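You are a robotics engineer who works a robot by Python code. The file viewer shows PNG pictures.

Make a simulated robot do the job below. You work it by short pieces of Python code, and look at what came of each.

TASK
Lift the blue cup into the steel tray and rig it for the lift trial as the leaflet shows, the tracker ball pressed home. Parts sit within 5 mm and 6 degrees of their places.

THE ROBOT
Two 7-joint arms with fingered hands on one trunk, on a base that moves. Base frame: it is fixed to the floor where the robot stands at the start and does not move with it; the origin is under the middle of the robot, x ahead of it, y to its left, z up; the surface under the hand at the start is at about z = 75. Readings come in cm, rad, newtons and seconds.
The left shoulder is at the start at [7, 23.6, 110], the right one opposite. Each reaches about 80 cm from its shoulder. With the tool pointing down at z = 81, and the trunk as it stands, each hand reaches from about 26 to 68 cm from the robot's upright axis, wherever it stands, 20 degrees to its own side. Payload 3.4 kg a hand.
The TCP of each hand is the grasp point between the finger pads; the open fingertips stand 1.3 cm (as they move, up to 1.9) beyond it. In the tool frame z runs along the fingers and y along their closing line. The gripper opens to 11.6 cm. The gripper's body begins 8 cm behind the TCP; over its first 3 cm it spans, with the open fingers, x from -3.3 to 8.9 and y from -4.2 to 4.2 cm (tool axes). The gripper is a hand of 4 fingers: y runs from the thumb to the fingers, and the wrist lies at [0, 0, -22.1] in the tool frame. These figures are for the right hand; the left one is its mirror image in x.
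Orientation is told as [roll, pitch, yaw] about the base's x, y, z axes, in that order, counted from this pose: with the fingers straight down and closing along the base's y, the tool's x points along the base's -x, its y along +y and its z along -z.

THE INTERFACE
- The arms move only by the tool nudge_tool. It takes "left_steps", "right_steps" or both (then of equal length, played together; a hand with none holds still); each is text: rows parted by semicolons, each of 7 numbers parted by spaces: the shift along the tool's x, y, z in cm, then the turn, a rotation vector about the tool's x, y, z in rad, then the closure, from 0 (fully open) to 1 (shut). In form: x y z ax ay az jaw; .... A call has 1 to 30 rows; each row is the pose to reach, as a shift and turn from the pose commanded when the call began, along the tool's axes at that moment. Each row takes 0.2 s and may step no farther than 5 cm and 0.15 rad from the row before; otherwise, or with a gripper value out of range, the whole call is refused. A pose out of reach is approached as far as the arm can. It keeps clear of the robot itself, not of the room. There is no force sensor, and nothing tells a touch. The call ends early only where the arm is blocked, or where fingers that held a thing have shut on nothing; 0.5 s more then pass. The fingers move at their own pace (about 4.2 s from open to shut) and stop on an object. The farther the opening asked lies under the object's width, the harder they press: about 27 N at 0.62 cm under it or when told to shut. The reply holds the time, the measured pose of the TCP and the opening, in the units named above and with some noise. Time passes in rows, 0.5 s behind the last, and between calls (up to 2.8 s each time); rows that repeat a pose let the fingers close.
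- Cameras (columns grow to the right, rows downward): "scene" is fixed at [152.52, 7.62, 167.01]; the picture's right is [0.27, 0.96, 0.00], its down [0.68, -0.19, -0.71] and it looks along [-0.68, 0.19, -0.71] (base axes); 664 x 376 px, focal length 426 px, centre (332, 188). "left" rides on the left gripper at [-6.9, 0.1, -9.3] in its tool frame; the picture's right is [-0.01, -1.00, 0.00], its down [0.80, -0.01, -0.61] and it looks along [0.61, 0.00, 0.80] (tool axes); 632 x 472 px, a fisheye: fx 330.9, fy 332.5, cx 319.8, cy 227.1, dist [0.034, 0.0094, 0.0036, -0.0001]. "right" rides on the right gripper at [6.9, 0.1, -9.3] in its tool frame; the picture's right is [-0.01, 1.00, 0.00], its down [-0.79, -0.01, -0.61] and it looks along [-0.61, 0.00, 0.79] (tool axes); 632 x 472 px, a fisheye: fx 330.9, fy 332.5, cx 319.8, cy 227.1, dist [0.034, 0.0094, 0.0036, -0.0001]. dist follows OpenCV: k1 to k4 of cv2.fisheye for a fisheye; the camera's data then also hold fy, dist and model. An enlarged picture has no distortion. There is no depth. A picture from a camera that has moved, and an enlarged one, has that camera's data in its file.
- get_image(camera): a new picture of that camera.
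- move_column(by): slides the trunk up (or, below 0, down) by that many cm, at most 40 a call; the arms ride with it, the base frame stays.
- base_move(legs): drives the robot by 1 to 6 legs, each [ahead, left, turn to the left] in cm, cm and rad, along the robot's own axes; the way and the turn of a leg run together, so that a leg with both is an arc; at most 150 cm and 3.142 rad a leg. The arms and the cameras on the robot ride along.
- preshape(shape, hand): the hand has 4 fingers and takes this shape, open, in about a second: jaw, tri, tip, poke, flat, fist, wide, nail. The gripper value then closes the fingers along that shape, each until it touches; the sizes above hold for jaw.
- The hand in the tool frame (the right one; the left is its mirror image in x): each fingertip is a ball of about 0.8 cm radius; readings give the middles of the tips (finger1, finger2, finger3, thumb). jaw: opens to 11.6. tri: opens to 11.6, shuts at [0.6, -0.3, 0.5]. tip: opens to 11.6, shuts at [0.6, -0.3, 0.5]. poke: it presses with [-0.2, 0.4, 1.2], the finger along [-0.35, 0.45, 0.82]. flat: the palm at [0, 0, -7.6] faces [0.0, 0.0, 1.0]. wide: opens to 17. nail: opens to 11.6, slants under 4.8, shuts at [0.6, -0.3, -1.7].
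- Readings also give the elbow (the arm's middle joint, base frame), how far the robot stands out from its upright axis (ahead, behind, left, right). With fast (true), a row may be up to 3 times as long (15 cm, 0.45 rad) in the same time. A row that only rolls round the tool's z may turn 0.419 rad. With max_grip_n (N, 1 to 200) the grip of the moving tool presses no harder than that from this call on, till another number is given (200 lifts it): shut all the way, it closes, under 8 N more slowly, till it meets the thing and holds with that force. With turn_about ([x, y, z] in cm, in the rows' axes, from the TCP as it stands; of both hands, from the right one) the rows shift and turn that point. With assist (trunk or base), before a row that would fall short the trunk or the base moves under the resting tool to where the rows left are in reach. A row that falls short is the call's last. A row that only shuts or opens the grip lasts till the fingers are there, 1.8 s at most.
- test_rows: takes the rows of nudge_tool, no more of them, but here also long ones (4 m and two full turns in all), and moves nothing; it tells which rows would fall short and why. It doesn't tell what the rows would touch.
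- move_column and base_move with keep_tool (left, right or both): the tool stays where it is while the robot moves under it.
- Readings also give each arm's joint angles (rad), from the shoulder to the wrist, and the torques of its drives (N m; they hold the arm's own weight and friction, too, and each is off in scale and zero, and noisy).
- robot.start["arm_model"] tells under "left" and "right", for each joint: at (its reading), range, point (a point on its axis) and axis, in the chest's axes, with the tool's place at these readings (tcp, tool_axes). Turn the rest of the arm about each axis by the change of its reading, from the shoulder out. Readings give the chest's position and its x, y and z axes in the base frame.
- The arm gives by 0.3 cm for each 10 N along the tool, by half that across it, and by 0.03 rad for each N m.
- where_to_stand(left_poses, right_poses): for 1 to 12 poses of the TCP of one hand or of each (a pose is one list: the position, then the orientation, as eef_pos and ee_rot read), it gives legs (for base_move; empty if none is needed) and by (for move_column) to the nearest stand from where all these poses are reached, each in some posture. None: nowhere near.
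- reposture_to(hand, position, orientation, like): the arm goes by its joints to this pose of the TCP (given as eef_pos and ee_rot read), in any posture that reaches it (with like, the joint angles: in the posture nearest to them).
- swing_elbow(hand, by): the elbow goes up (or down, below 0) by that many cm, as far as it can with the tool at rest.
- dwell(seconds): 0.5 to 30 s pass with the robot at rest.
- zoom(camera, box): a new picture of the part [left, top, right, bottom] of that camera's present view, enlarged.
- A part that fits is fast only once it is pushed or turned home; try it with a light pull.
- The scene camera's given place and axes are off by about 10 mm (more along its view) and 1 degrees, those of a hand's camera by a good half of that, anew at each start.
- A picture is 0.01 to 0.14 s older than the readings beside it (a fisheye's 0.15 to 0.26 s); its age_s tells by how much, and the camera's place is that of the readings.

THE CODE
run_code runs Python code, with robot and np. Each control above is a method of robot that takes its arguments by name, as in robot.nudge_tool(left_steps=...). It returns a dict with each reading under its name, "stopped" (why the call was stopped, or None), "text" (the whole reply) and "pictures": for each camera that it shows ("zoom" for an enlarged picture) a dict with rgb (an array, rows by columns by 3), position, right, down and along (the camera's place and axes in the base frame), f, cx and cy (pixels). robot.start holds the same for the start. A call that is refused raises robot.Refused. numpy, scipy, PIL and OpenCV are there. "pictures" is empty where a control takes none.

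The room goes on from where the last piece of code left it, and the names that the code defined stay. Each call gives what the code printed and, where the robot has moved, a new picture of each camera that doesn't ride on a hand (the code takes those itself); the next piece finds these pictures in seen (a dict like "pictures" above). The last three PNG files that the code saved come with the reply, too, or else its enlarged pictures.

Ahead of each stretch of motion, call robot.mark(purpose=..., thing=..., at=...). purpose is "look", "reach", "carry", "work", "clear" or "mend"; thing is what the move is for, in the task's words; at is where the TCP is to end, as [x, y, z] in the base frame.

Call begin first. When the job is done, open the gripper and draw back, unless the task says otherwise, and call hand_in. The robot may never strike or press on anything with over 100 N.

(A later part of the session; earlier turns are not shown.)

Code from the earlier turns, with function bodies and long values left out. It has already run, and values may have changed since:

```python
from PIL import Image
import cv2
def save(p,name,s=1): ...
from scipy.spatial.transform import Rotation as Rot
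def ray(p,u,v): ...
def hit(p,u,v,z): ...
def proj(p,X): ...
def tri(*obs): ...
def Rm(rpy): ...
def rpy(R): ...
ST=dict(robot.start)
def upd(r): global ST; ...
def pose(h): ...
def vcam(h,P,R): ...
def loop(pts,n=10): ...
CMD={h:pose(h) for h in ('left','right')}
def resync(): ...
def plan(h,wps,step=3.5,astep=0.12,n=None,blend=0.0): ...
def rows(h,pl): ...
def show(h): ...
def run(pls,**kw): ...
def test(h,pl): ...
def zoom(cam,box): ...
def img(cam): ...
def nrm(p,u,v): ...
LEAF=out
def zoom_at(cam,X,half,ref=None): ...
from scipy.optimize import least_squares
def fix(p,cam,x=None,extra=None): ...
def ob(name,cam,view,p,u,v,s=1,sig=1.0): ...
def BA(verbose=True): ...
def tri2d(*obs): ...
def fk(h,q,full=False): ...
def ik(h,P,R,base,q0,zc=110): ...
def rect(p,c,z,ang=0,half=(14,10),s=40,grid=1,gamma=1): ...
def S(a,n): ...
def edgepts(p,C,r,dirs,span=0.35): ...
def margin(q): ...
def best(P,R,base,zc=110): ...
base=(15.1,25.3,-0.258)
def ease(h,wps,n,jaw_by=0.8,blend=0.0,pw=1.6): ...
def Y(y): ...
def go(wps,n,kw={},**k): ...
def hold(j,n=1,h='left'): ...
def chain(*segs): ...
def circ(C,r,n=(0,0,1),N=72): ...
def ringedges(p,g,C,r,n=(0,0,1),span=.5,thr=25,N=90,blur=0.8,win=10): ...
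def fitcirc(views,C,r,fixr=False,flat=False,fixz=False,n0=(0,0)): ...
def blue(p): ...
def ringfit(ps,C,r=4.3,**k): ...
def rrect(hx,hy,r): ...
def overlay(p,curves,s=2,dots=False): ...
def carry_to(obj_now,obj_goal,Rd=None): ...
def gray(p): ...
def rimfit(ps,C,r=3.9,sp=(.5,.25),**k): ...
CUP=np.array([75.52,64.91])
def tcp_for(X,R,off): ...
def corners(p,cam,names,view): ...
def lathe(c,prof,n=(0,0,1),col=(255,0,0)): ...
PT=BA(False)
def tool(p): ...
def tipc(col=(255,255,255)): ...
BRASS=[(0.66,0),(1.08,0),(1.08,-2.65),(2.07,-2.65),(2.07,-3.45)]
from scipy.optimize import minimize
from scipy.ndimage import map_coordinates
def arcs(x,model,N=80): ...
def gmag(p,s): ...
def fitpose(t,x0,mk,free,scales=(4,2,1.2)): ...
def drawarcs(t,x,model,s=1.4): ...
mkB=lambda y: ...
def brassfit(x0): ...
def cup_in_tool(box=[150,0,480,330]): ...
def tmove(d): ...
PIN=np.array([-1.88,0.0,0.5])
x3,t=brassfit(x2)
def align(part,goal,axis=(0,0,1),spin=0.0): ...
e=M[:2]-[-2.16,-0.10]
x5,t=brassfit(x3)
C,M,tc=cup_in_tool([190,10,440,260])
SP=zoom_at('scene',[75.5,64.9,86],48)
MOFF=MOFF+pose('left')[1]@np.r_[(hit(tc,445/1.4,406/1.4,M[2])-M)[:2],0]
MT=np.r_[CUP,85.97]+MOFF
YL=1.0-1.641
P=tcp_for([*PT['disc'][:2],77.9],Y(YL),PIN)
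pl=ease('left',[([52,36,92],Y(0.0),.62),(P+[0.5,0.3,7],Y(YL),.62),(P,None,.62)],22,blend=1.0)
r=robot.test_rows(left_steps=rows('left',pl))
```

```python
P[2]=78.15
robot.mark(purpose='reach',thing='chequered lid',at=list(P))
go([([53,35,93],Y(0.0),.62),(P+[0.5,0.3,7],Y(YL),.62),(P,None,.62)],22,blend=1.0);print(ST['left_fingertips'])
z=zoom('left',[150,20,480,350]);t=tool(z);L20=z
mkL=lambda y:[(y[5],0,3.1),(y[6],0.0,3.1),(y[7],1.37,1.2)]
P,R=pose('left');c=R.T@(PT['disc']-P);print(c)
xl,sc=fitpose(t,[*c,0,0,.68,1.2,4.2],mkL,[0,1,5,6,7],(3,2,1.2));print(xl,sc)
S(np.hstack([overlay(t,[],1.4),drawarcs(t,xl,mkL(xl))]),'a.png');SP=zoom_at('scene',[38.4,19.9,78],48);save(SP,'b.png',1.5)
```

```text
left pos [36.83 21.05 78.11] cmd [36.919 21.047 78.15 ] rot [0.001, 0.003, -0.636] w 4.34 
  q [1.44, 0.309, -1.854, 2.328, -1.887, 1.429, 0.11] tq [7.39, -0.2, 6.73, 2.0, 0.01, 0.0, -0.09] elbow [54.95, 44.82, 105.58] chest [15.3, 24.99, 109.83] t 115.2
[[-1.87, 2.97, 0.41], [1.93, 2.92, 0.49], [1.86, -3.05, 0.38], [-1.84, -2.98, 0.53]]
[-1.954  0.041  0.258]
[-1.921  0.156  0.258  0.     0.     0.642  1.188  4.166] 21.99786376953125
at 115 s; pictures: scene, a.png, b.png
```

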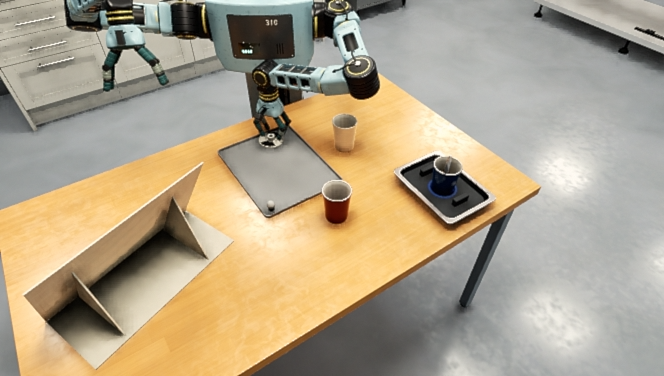

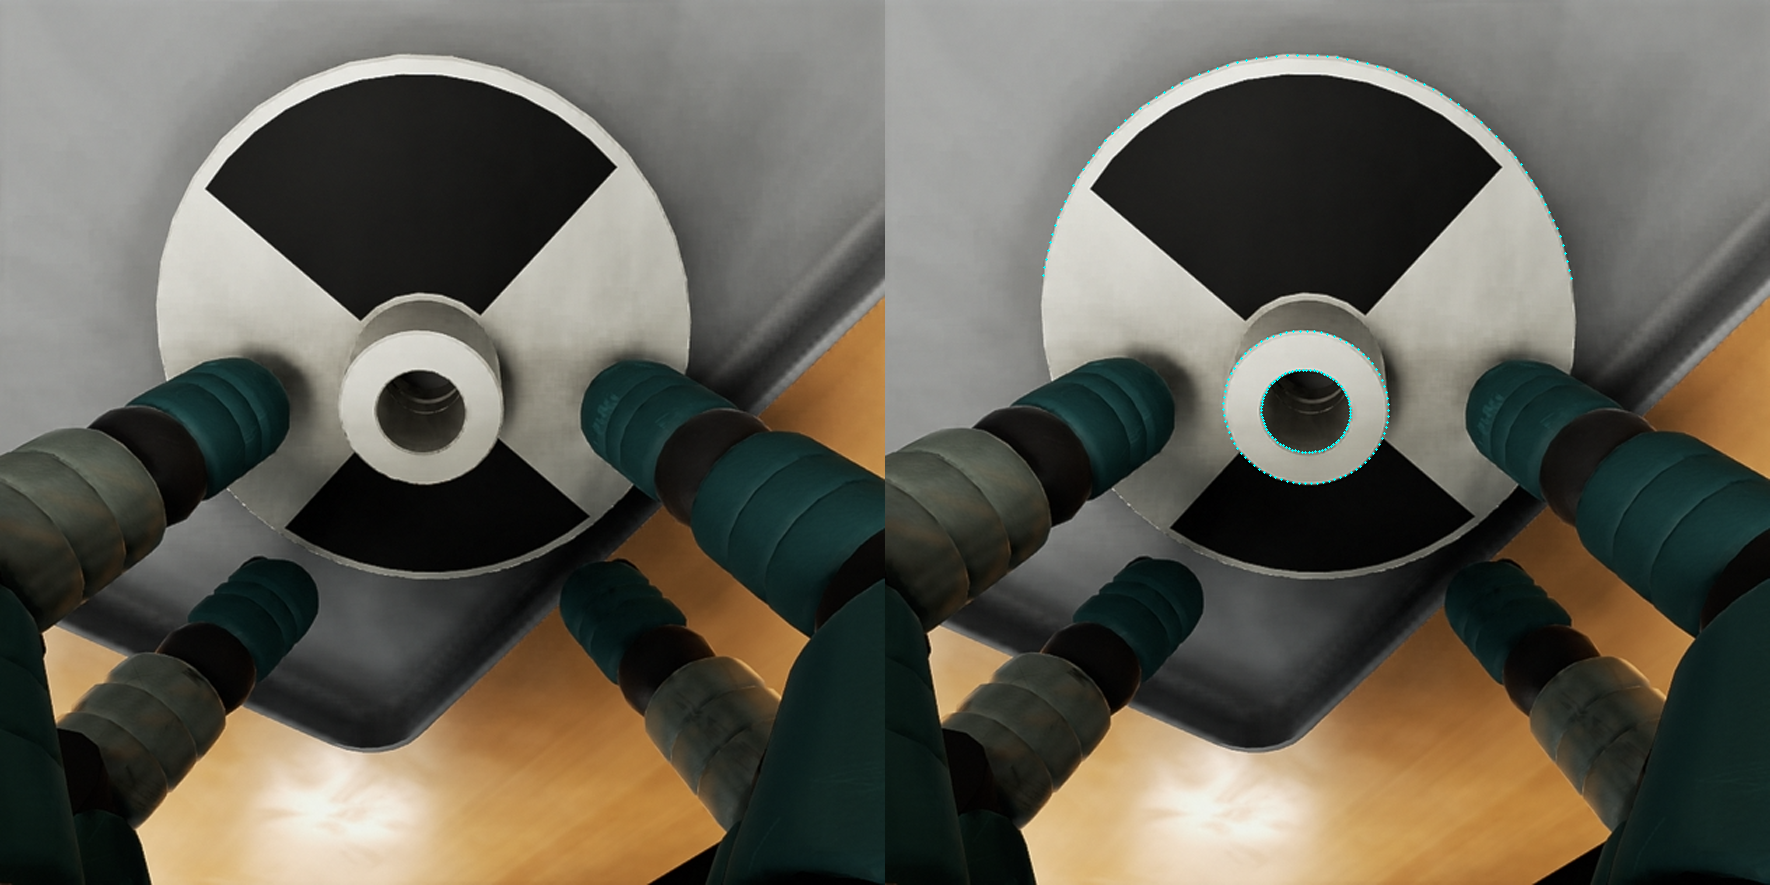

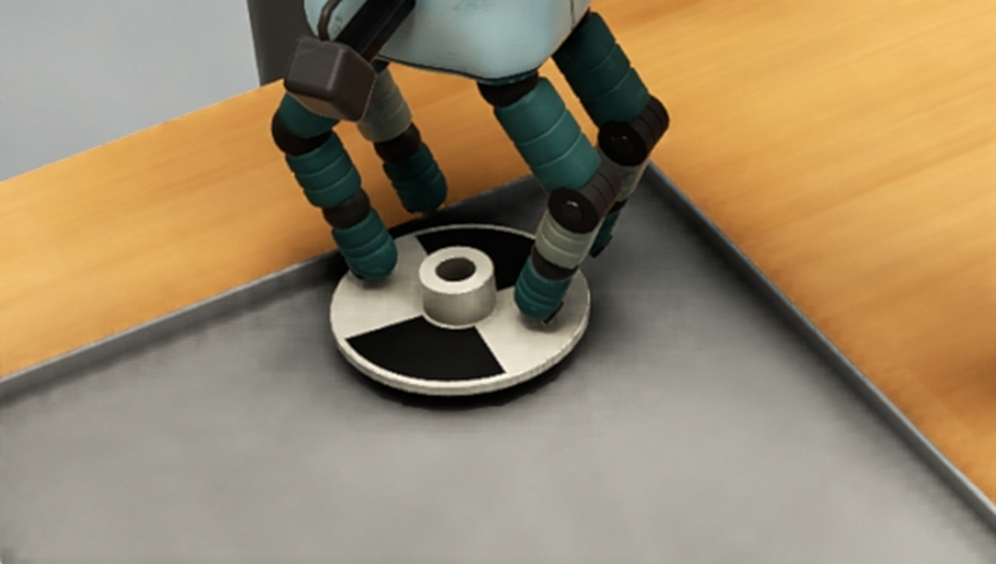

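```python
def lidcorners(x):
    D=Rot.from_rotvec([x[3],x[4],0])*Rot.from_rotvec([0,0,x[5]])
    return x[:3]+D.apply(3.993*np.array([[np.cos(a),np.sin(a),0] for a in 3*np.pi/4+np.arange(4)*np.pi/2])),D
def lidpnp(t,uv,x0=(-1.9,0,1.6,0,0,0)):
    s=least_squares(lambda x:(proj(t,lidcorners(x)[0])-uv).ravel(),np.array(x0,float));return s.x,np.abs(s.fun).max()
def lidfit(x0,box=[150,20,480,350]):
    """fit the black sectors' edges; x: centre of the disc's face, tilt vector, spin (tool frame)"""
    t=tool(zoom('left',box));g=cv2.GaussianBlur(gray(t).astype(np.float32),(0,0),.8);x=np.array(x0,float)
    pts=[];nr=[]
    for k in range(4):
        a=3*np.pi/4+k*np.pi/2;e=np.array([np.cos(a),np.sin(a),0]);n=np.array([-np.sin(a),np.cos(a),0])*(-1 if k%2==0 else 1)
        for r in np.linspace(1.6 if k<2 else 2.5,3.8,14): pts.append(r*e);nr.append(n)
    for a in np.r_[np.linspace(2.45,3.83,30),np.linspace(-.7,.7,14)]:
        e=np.array([np.cos(a),np.sin(a),0]);pts.append(3.985*e);nr.append(e)
    pts=np.array(pts);nr=np.array(nr)
    for sp in (.45,.25,.12):
        D=lidcorners(x)[1];tt=np.linspace(-sp,sp,61);E=[];I=[]
        for i,(p,n) in enumerate(zip(pts,nr)):
            uv=proj(t,x[:3]+D.apply(p+tt[:,None]*n));v=map_coordinates(g,[uv[:,1]-.5,uv[:,0]-.5],order=1);k=np.argmax(np.convolve(np.gradient(v),np.ones(5),'same'))
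            if 2<k<58 and v[min(k+12,60)]-v[max(k-12,0)]>25: E.append(ray(t,*uv[k])[1]);I.append(i)
        E=np.array(E);o=t['position']
        def f(y):
            D=lidcorners(y)[1];oo=D.inv().apply(o-y[:3]);dd=D.inv().apply(E);q=oo-dd*(oo[2]/dd[:,2])[:,None]
            return np.where(np.array(I)>=56,np.linalg.norm(q,axis=1)-3.985,((q-pts[I])*nr[I]).sum(1))
        s=least_squares(f,x,loss='cauchy',f_scale=.02);x=s.x
    print('lid',x,np.median(np.abs(s.fun)),len(I));return x,t
xl,e=lidpnp(t,np.array([(206,188),(617,166),(589,516),(286,528)])/1.4);print(xl,e)
xl,t=lidfit(xl)
d=np.array([xl[0]+1.88,xl[1]+0.02,xl[2]-1.40]);print(d)
if np.abs(d).max()<0.5:
    run({'left':chain(lambda:plan('left',[(tmove(d*[.5,1,1]),None,0.7)],n=2),lambda:hold(1,1))},max_grip_n=12);print(ST['left_fingertips'])
    xl,t=lidfit(xl-np.r_[d,0,0,0])
S(overlay(t,[(lidcorners(xl)[0],(0,255,0))],1.4),'a.png');SP=zoom_at('scene',[38.4,19.9,78],48);save(SP,'b.png',1.5)
```

```text
[-1.901  0.155  1.706 -0.     0.004 -0.052] 0.8389172125110917
lid [-1.9    0.159  1.674  0.003 -0.002 -0.053] 0.002512202574397822 100
[-0.02   0.179  0.274]
left pos [37.02 21.29 77.86] cmd [37.034 21.185 77.876] rot [0.003, 0.003, -0.636] w 1.47 
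  q [1.438, 0.318, -1.861, 2.328, -1.894, 1.424, 0.105] tq [6.82, -0.68, 6.61, 1.81, 0.07, -0.23, -0.09] elbow [54.94, 45.33, 105.25] chest [15.3, 24.99, 109.83] t 118.1
[[-1.88, 1.69, 0.44], [1.92, 0.4, 0.35], [1.87, -0.74, 0.37], [-1.9, -1.81, 0.38]]
lid [-1.89  -0.14   1.404  0.004 -0.003 -0.101] 0.001482578028384298 80
at 118 s; pictures: scene, a.png, b.png
```

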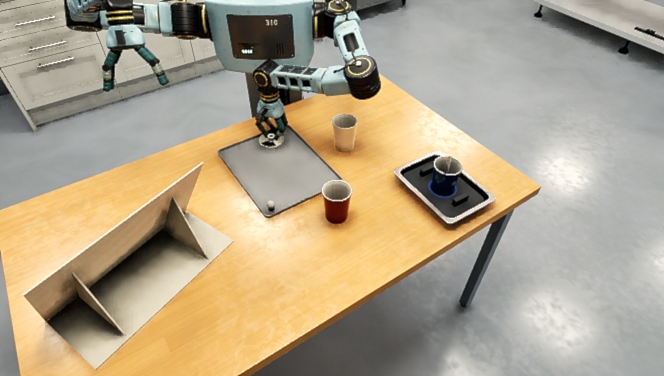

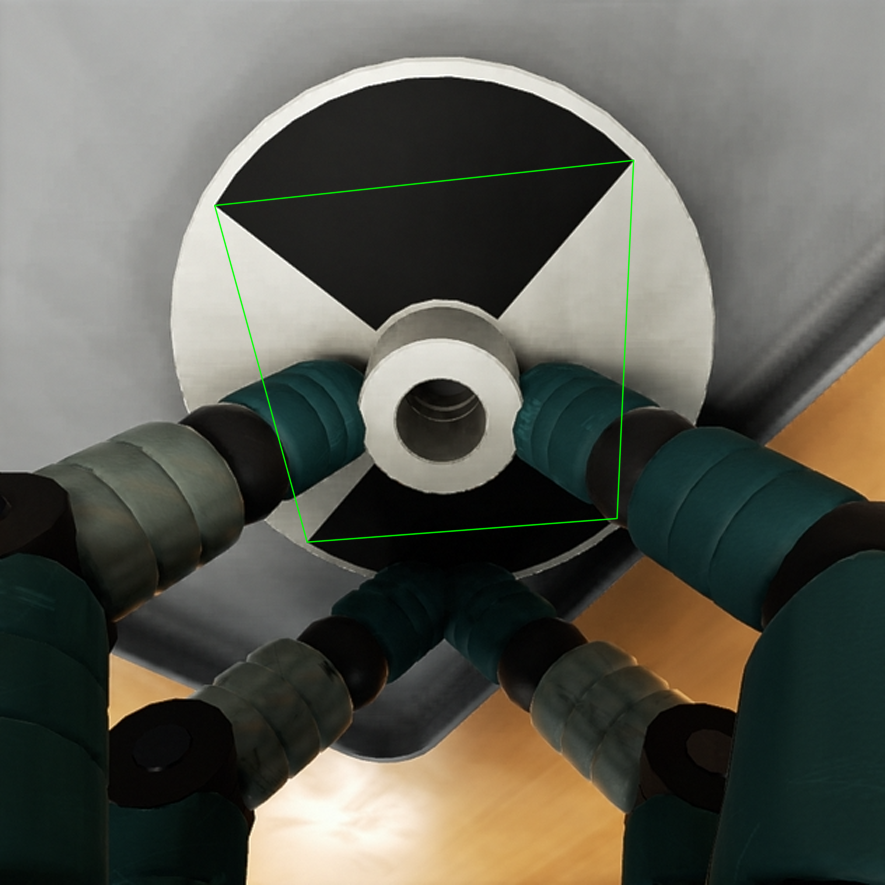

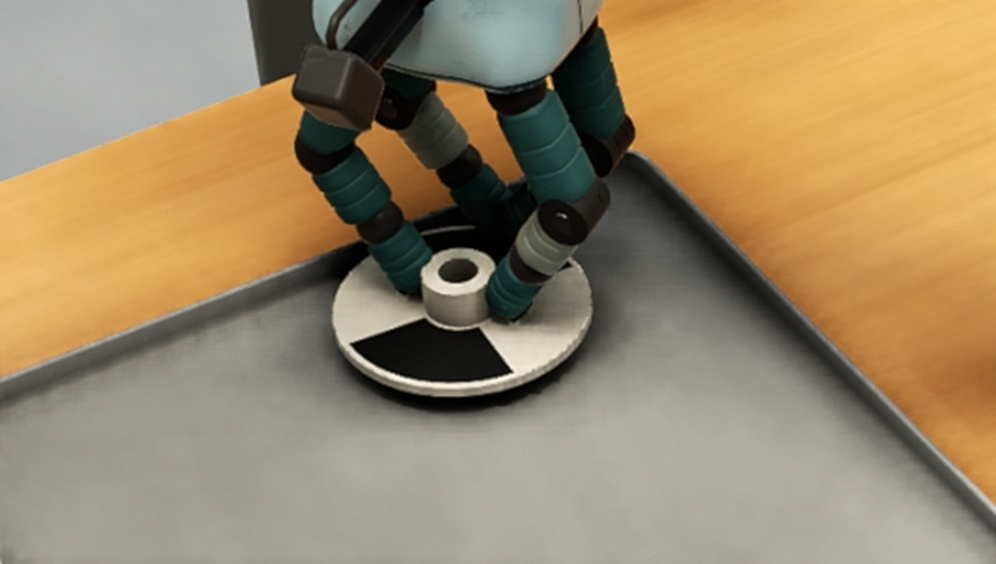

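```python
REF=(tc,C.copy(),Rm([0.006,-0.004,0.998]))
TA=0.272;yaw=TA+np.pi/4+xl[5]
P0=CMD['left'][0];P=tcp_for(MT+[0,0,1.0+1.13],Y(yaw),xl[:3])
robot.mark(purpose='carry',thing='chequered lid',at=list(P))
run({'left':chain(lambda:plan('left',[(P0+[0,0,1.8],None,1)],n=2),lambda:ease('left',[(P0+[2,1.5,11],Y(YL+.1),1),([55,37,P[2]+2.5],Y(0.1),1),(P+[-0.8,-1.3,2.7],Y(yaw),1),(P,None,1)],24,blend=1.0))})
xl,t=lidfit(xl,[120,0,510,390]);SP=zoom_at('scene',[75.5,64.9,88],48)
S(np.hstack([overlay(t,[(lidcorners(xl)[0],(0,255,0))],1.4),overlay(REF[0],[],1.4)]),'a.png');save(SP,'b.png',2)
```

```text
left pos [74.21 63.29 93.15] cmd [74.318 63.379 93.234] rot [0.004, -0.002, 0.954] w 1.45 
  q [1.613, 1.292, -1.45, 1.295, -1.606, 1.73, -0.356] tq [7.18, -0.57, 8.29, 1.15, 0.04, -0.03, -0.05] elbow [44.13, 68.45, 110.88] chest [15.36, 25.25, 109.95] t 124.6
lid [-1.866 -0.149  1.411  0.005 -0.006 -0.15 ] 0.003026904908889478 80
at 125 s; pictures: scene, a.png, b.png
```

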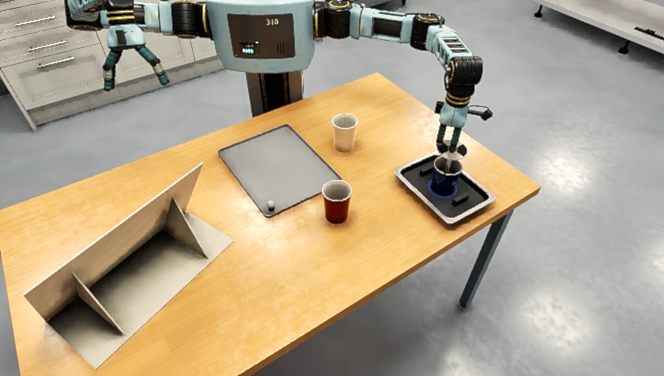

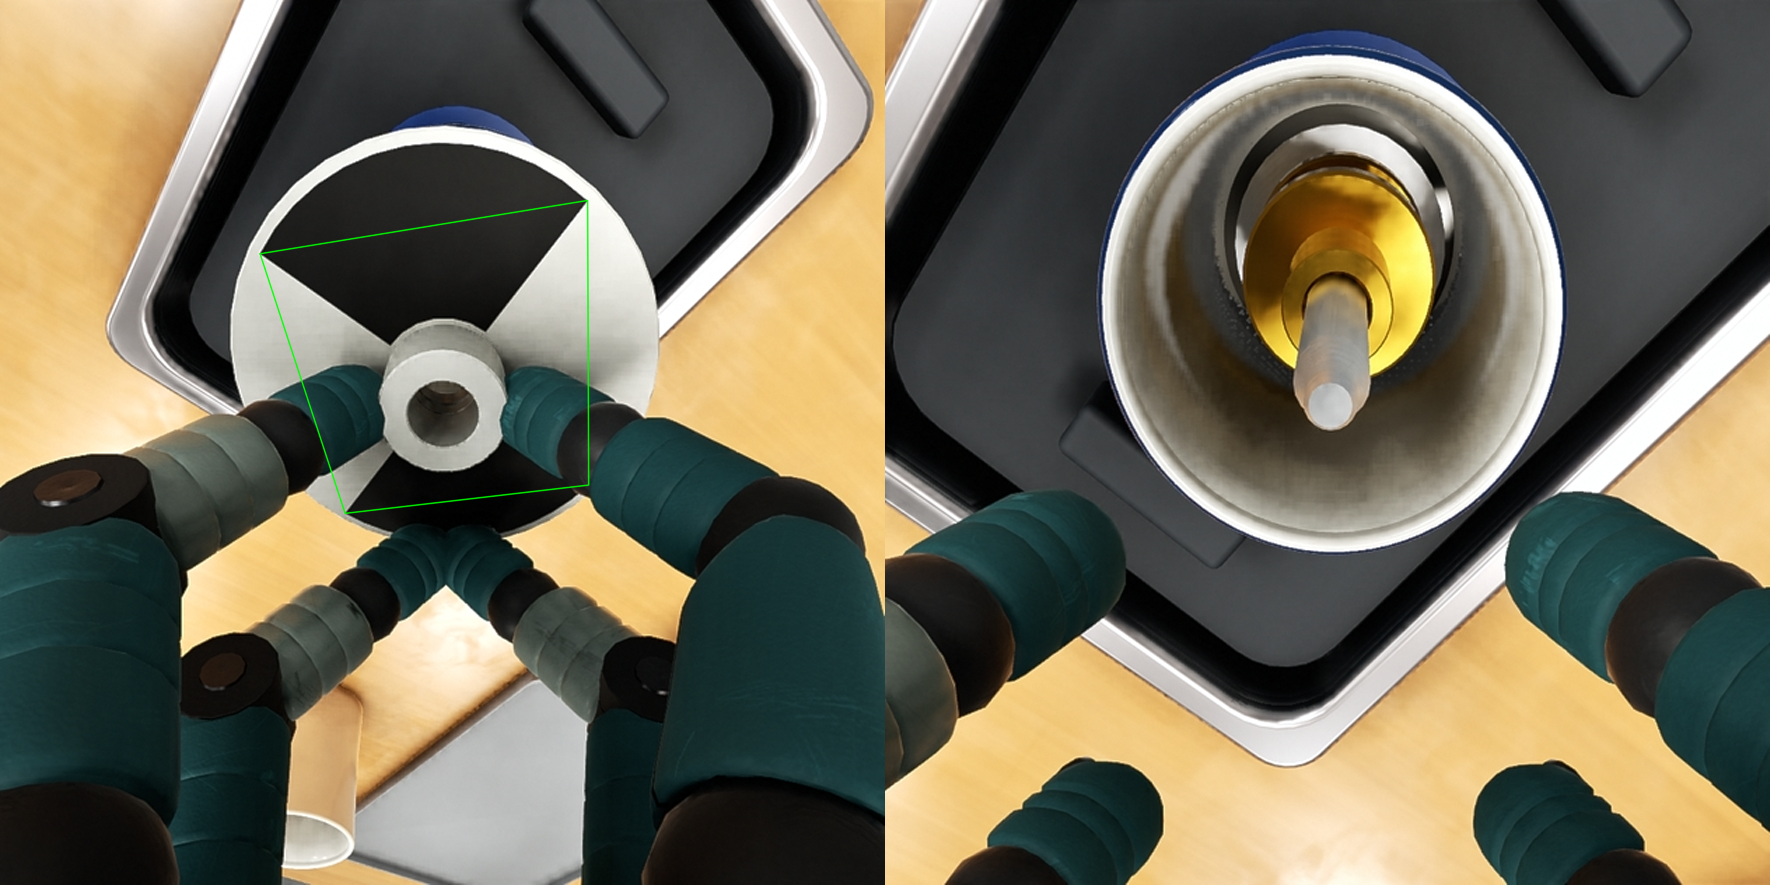

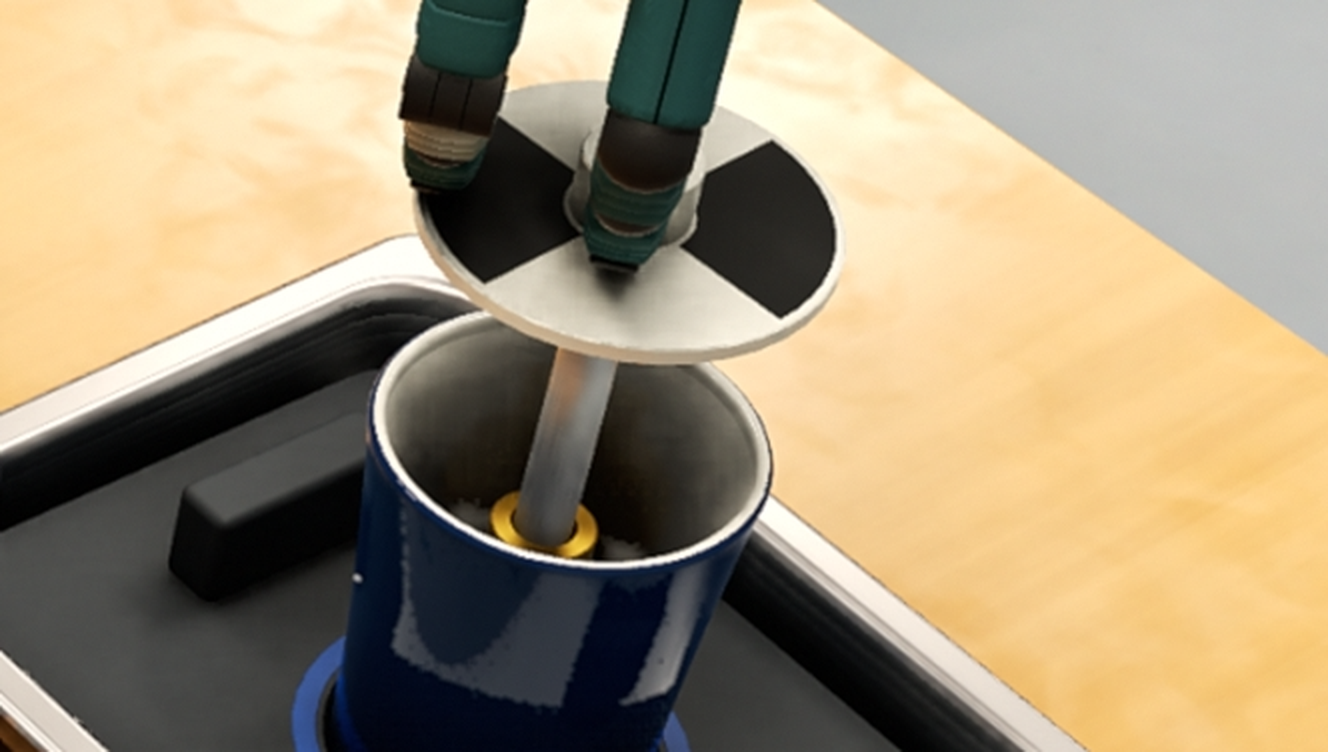

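```python
def relcam(t,C,R):
    q=dict(t);q['position']=R@(t['position']-C)
    for k in ('right','down','along'): q[k]=R@t[k]
    return q
def canny(p): return cv2.Canny(cv2.GaussianBlur((255*(p['rgb']/255.)**.7).astype(np.uint8),(0,0),1.0),25,60)
qr=relcam(*REF);E=np.argwhere(canny(qr)>0)[:,::-1]+.5
Rt=Rot.from_euler('z',TA).as_matrix();MP=[]
for u,v in E:
    if v*1.4>480: continue
    a=hit(qr,u,v,76.92-85.97);al=Rt.T@(a-[0.1,0,0]);b=hit(qr,u,v,78.5-85.97);bl=Rt.T@b
    if abs(np.hypot(al[0],al[1])-4.28)<0.2 and v*1.4<55: MP.append(a)
    elif max(abs(bl[0])-11.3,abs(bl[1])-7.95)>0 and max(abs(bl[0])-13,abs(bl[1])-9.7)<0: MP.append(b)
    elif abs(max(abs(al[0])-10.8,abs(al[1])-7.5))<0.2: MP.append(a)
MP=np.array(MP);print(len(MP))
def cup_by_tray(box=[150,0,480,330]):
    t=tool(zoom('left',box));P,R=pose('left');C0=R.T@(np.r_[CUP,85.97]-P)
    dt=cv2.GaussianBlur(cv2.distanceTransform(255-canny(t),cv2.DIST_L2,5),(0,0),.7)
    def f(C):
        uv=proj(relcam(t,C,R),MP)-.5;return np.minimum(map_coordinates(dt,[uv[:,1],uv[:,0]],order=1,cval=3),2.5).mean()
    g=np.arange(-.3,.31,.06);c=sorted([(f(C0+[a,b,d]),a,b,d) for a in g for b in g for d in g[::2]])[:6]
    r=min([minimize(f,C0+x[1:],method='Nelder-Mead',options=dict(initial_simplex=C0+x[1:]+np.vstack([np.zeros(3),np.eye(3)*.04]))) for x in c],key=lambda r:r.fun)
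    print('rim by readings',C0,'by tray',r.x,r.fun);return r.x,r.x+R.T@MOFF,relcam(t,r.x,R)
C,M,q=cup_by_tray();ax=lidcorners(xl)[1].apply([0,0,1]);B=xl[:3]+1.13*ax;print('mast',M,'bore',B)
S(overlay(q,[(MP,(255,0,0))],1.4,dots=True),'a.png')
ps_=fix(SP,'scene');rs=rimfit([ps_],[*CUP,85.95],3.99,flat=True,fixz=True)[0];zz=85.95+C[2]-xl[2]
print(rs,'scene: lid - mast',pose('left')[1].T@((hit(ps_,485/2,283/2,zz)+hit(ps_,773/2,140/2,zz))/2-rs-MOFF))
```

```text
2832
rim by readings [-2.065 -0.16   7.184] by tray [-1.835 -0.262  7.35 ] 1.1179696321487427
mast [-1.788 -0.288  3.62 ] bore [-1.872 -0.154  2.541]
[75.485 65.022 85.95 ] scene: lid - mast [-0.063  0.108 -2.208]
at 125 s; pictures: a.png
```

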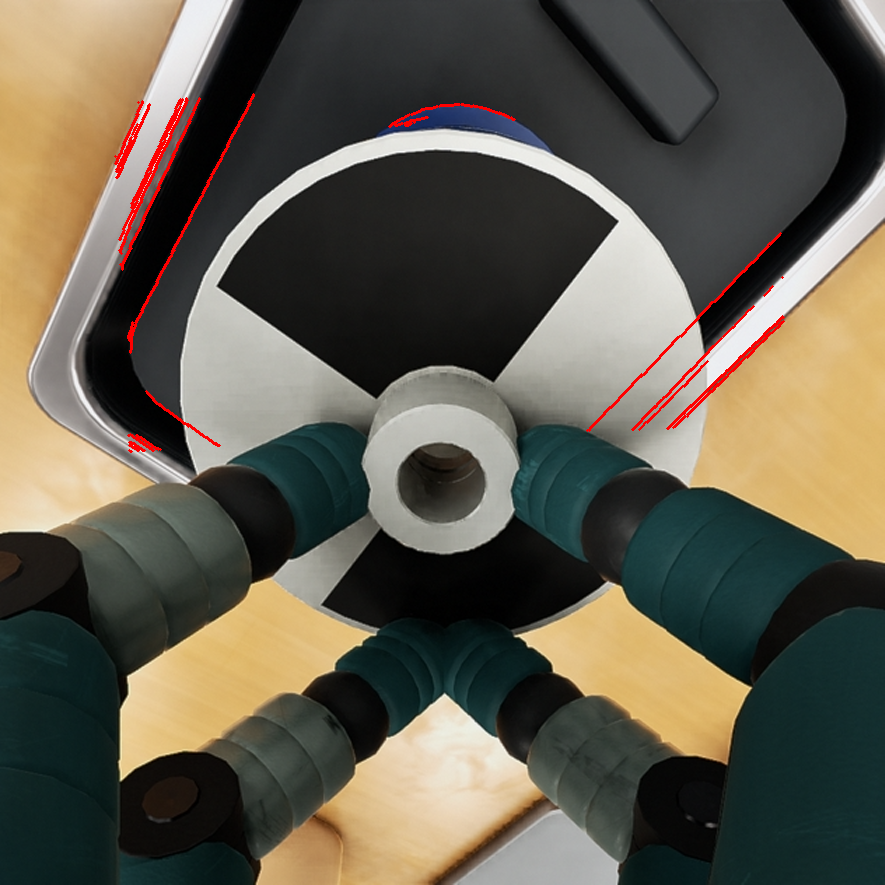

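```python
MP=MP[np.array([np.linalg.norm(u-np.array([445,380])/1.4)>265/1.4 for u in proj(q,MP)])]
sp=(TA+np.pi/4+xl[5])-ST['left_ee_rot'][2]
P,R=align(B,M+[-0.06,0,0],ax,sp);print(P,rpy(R))
robot.mark(purpose='carry',thing='chequered lid',at=[P[0],P[1],87.8])
go([(P+[0,0,.4],R,1),(P-[0,0,.6],R,1)],5)
def lidstate():
    global xl,C,M,B,ax,q,SP
    xl,t=lidfit(xl);C,M,q=cup_by_tray();ax=lidcorners(xl)[1].apply([0,0,1]);B=xl[:3]+1.13*ax
    print('mast',M,'bore',B,'err',M-B,'pattern off',ST['left_ee_rot'][2]-np.pi/4-xl[5]-TA)
    S(overlay(q,[(MP,(255,0,0))],1.4,dots=True),'a.png');SP=zoom_at('scene',[75.5,64.9,87],48);save(SP,'b.png',2)
lidstate()
```

```text
[74.362 63.353 92.169] [0.001 0.007 0.91 ]
left pos [74.27 63.36 91.7 ] cmd [74.362 63.353 91.569] rot [0.005, 0.002, 0.911] w 1.45 
  q [1.581, 1.295, -1.459, 1.297, -1.602, 1.691, -0.401] tq [7.22, -0.15, 8.24, 0.92, 0.04, -0.12, -0.01] elbow [44.22, 68.58, 110.54] chest [15.36, 25.25, 109.95] t 125.9
lid [-1.869 -0.147  1.408  0.008 -0.007 -0.15 ] 0.0013315697849452636 80
rim by readings [-2.002 -0.066  5.726] by tray [-1.802 -0.096  5.917] 0.7387840151786804
mast [-1.743 -0.121  2.187] bore [-1.877 -0.156  2.538] err [ 0.134  0.035 -0.351] pattern off 0.003522732902029535
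at 126 s; pictures: scene, a.png, b.png
```

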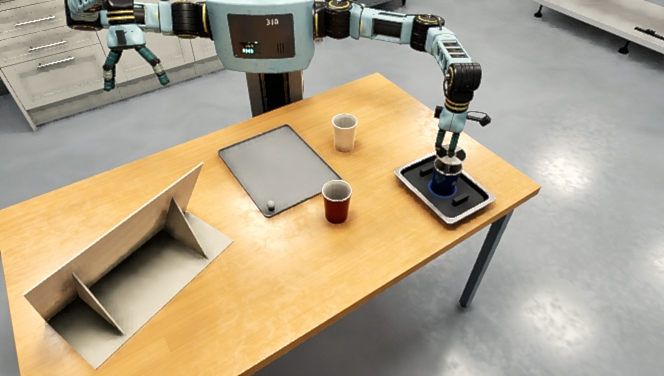

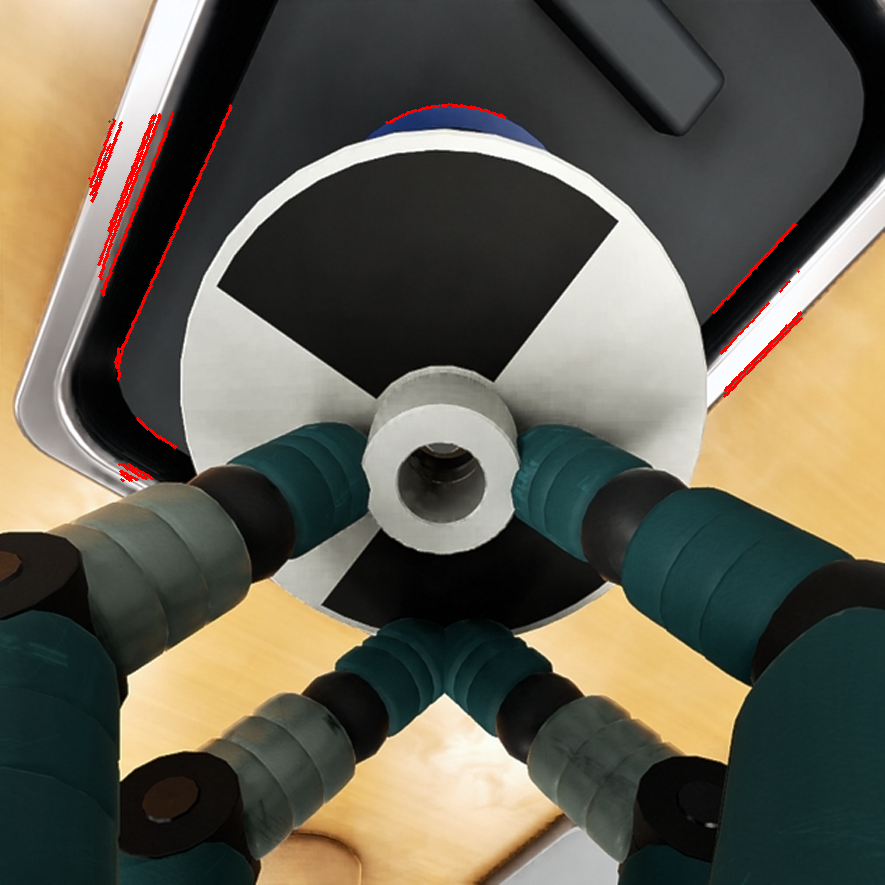

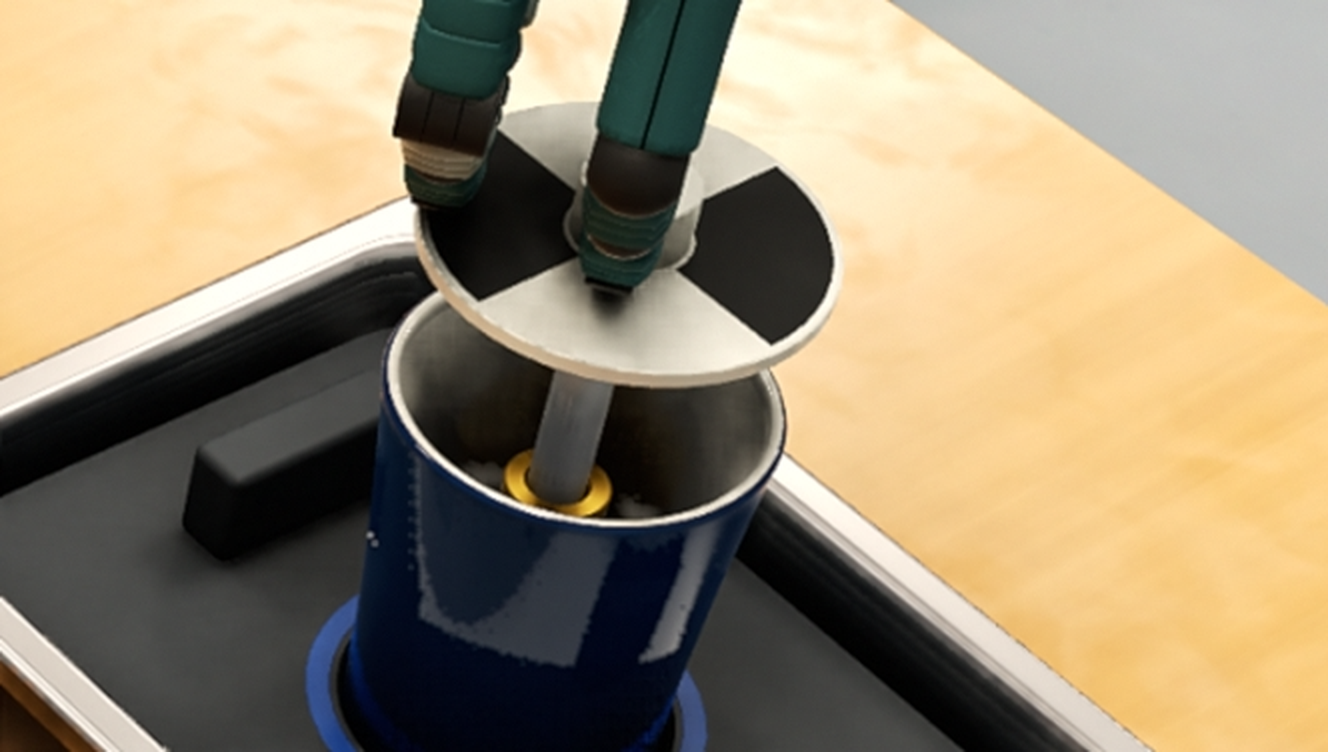

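```python
Pn=tmove([0.11,0.025,0]);run({'left':chain(lambda:plan('left',[(Pn-[0,0,.3],None,1)],n=1),lambda:plan('left',[(Pn-[0,0,2.9],None,1)],n=6))})
lidstate()
```

```text
left pos [74.27 63.24 88.74] cmd [74.274 63.282 88.67 ] rot [0.006, 0.002, 0.911] w 1.45 
  q [1.522, 1.306, -1.477, 1.314, -1.597, 1.616, -0.393] tq [7.34, 0.23, 8.41, 0.29, 0.05, -0.1, -0.07] elbow [44.22, 68.59, 109.7] chest [15.36, 25.25, 109.95] t 127.7
lid [-1.872 -0.147  1.407  0.007 -0.008 -0.15 ] 0.0015393261866004006 79
rim by readings [-2.091  0.019  2.766] by tray [-2.036 -0.104  3.017] 0.9713814854621887
mast [-1.976 -0.125 -0.713] bore [-1.881 -0.156  2.537] err [-0.095  0.031 -3.25 ] pattern off 0.003138571032379245
at 128 s; pictures: scene, a.png, b.png
```

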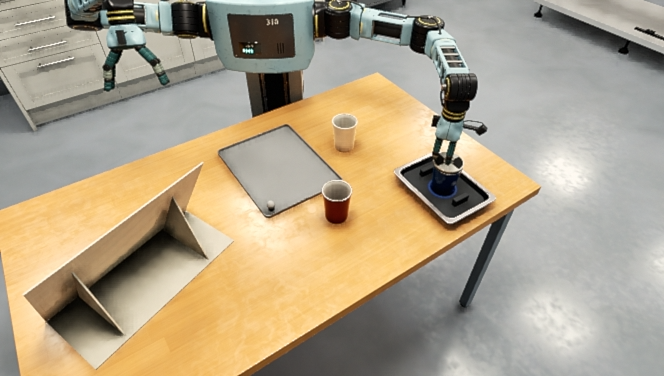

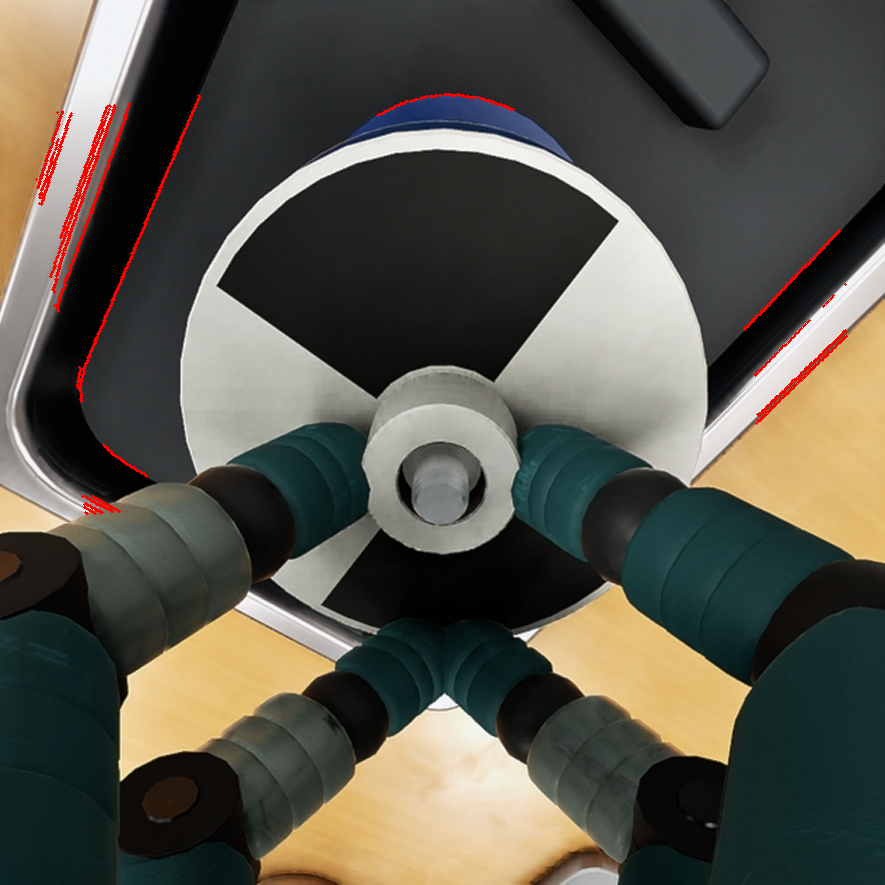

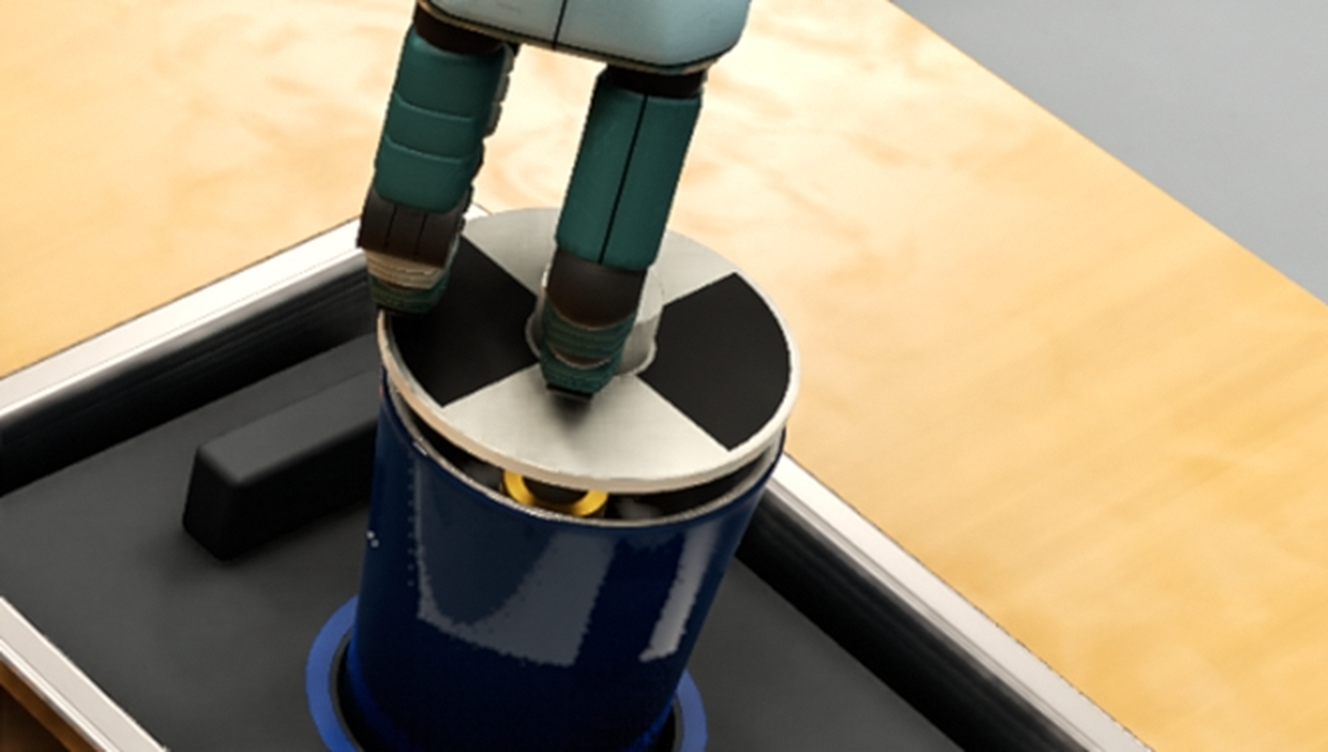

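```python
Pn=tmove([-0.11,0.03,0]);run({'left':chain(lambda:plan('left',[(Pn-[0,0,.25],None,1)],n=1),lambda:plan('left',[(Pn-[0,0,1.35],None,1)],n=4))})
lidstate()
```

```text
left pos [74.3  63.42 87.66] cmd [74.318 63.387 87.319] rot [0.005, 0.0, 0.913] w 1.45 
  q [1.497, 1.304, -1.482, 1.307, -1.595, 1.585, -0.398] tq [5.63, -0.36, 6.33, 0.64, 0.28, 0.1, -0.05] elbow [44.08, 68.43, 109.47] chest [15.27, 25.24, 109.92] t 129.1
lid [-1.85  -0.144  1.406  0.003 -0.004 -0.159] 0.0018391923988345694 79
rim by readings [-1.925 -0.063  1.69 ] by tray [-1.9   -0.163  1.804] 1.0043118000030518
mast [-1.848 -0.188 -1.926] bore [-1.855 -0.148  2.536] err [ 0.007 -0.04  -4.462] pattern off 0.01491462802196275
at 129 s; pictures: scene, a.png, b.png
```

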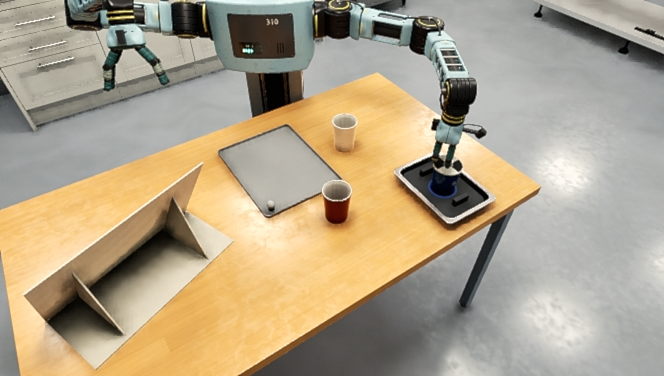

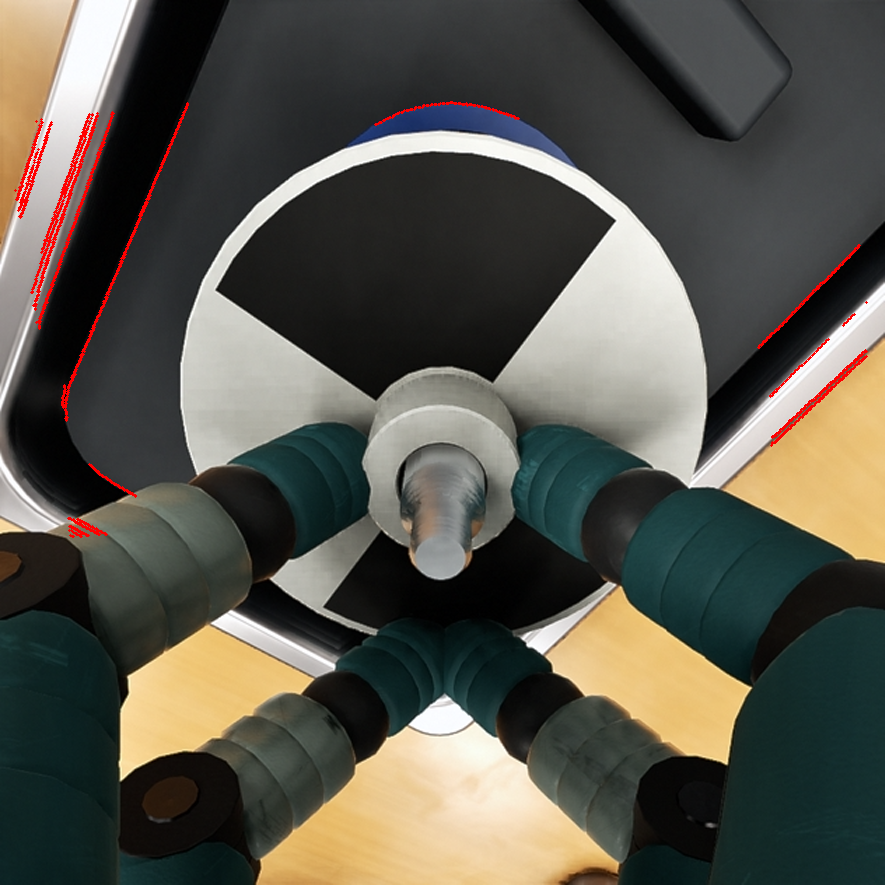

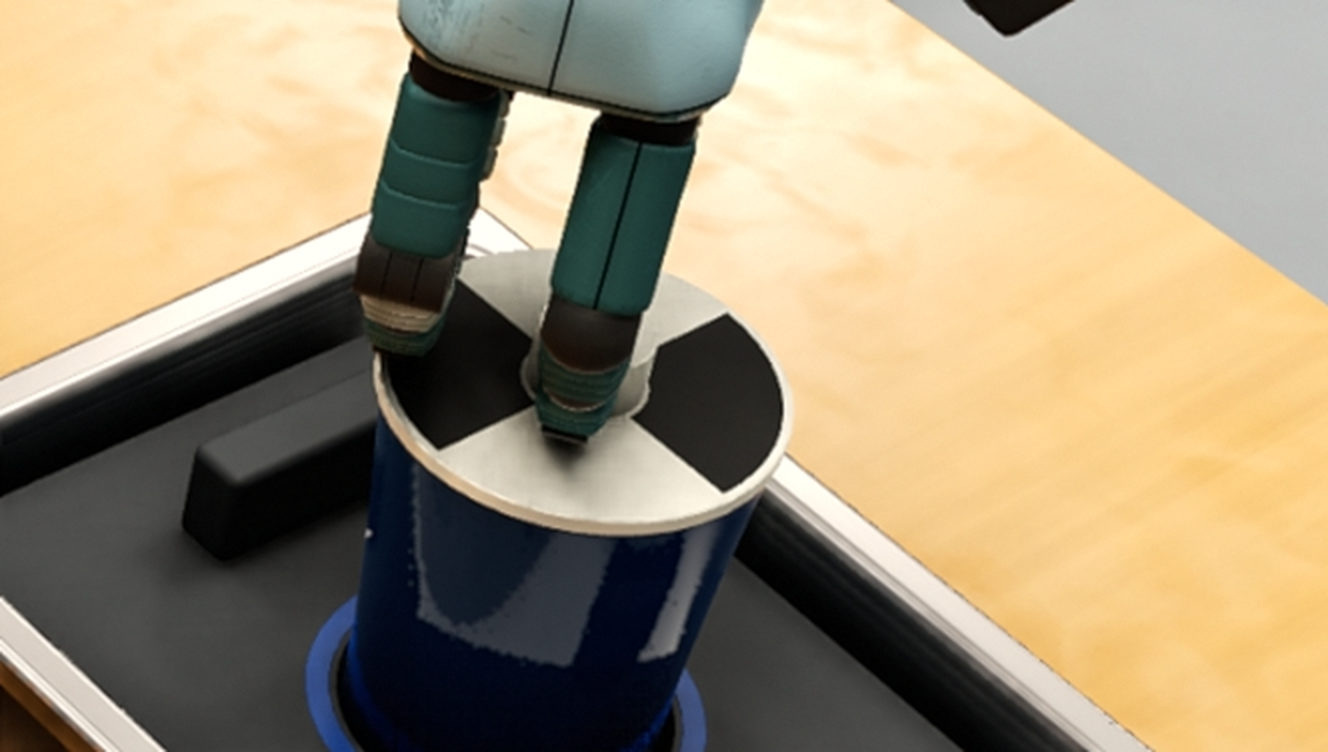

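```python
tA=tool(zoom('left',[260,160,360,260]));xlA=xl.copy()
P=CMD['left'][0]
robot.mark(purpose='clear',thing='chequered lid',at=list(P+[0,0,6.5]))
run({'left':chain(lambda:plan('left',[(P+[0,0,.25],None,.9)],n=1),lambda:hold(0.7,1),lambda:ease('left',[(P+[0,0,6.5],None,0.64)],6))})
xl,t=lidfit(xl+np.r_[0,0,ST['left_eef_pos'][2]-87.66,0,0,0],[190,10,440,260]);xlB=xl.copy();tB=tool(zoom('left',[275,85,355,165]))
S(np.hstack([overlay(tA,[],1.4),overlay(tB,[],1.4)]),'a.png');S(overlay(t,[(lidcorners(xl)[0],(0,255,0))],1.2),'b.png');SP=zoom_at('scene',[75.5,64.9,88],48);SLID=SP;save(SP,'c.png',2)
```

```text
left pos [74.18 63.4  93.93] cmd [74.318 63.387 93.819] rot [0.005, 0.0, 0.911] w 4.18 
  q [1.665, 1.292, -1.494, 1.292, -1.593, 1.74, -0.401] tq [7.75, -0.52, 8.23, 0.73, 0.02, 0.11, -0.04] elbow [44.11, 68.02, 111.25] chest [15.32, 25.26, 109.9] t 131.7
lid [-1.891 -0.239  7.51   0.005 -0.    -0.157] 0.0029840763863033803 100
at 132 s; pictures: scene, a.png, b.png, c.png
```

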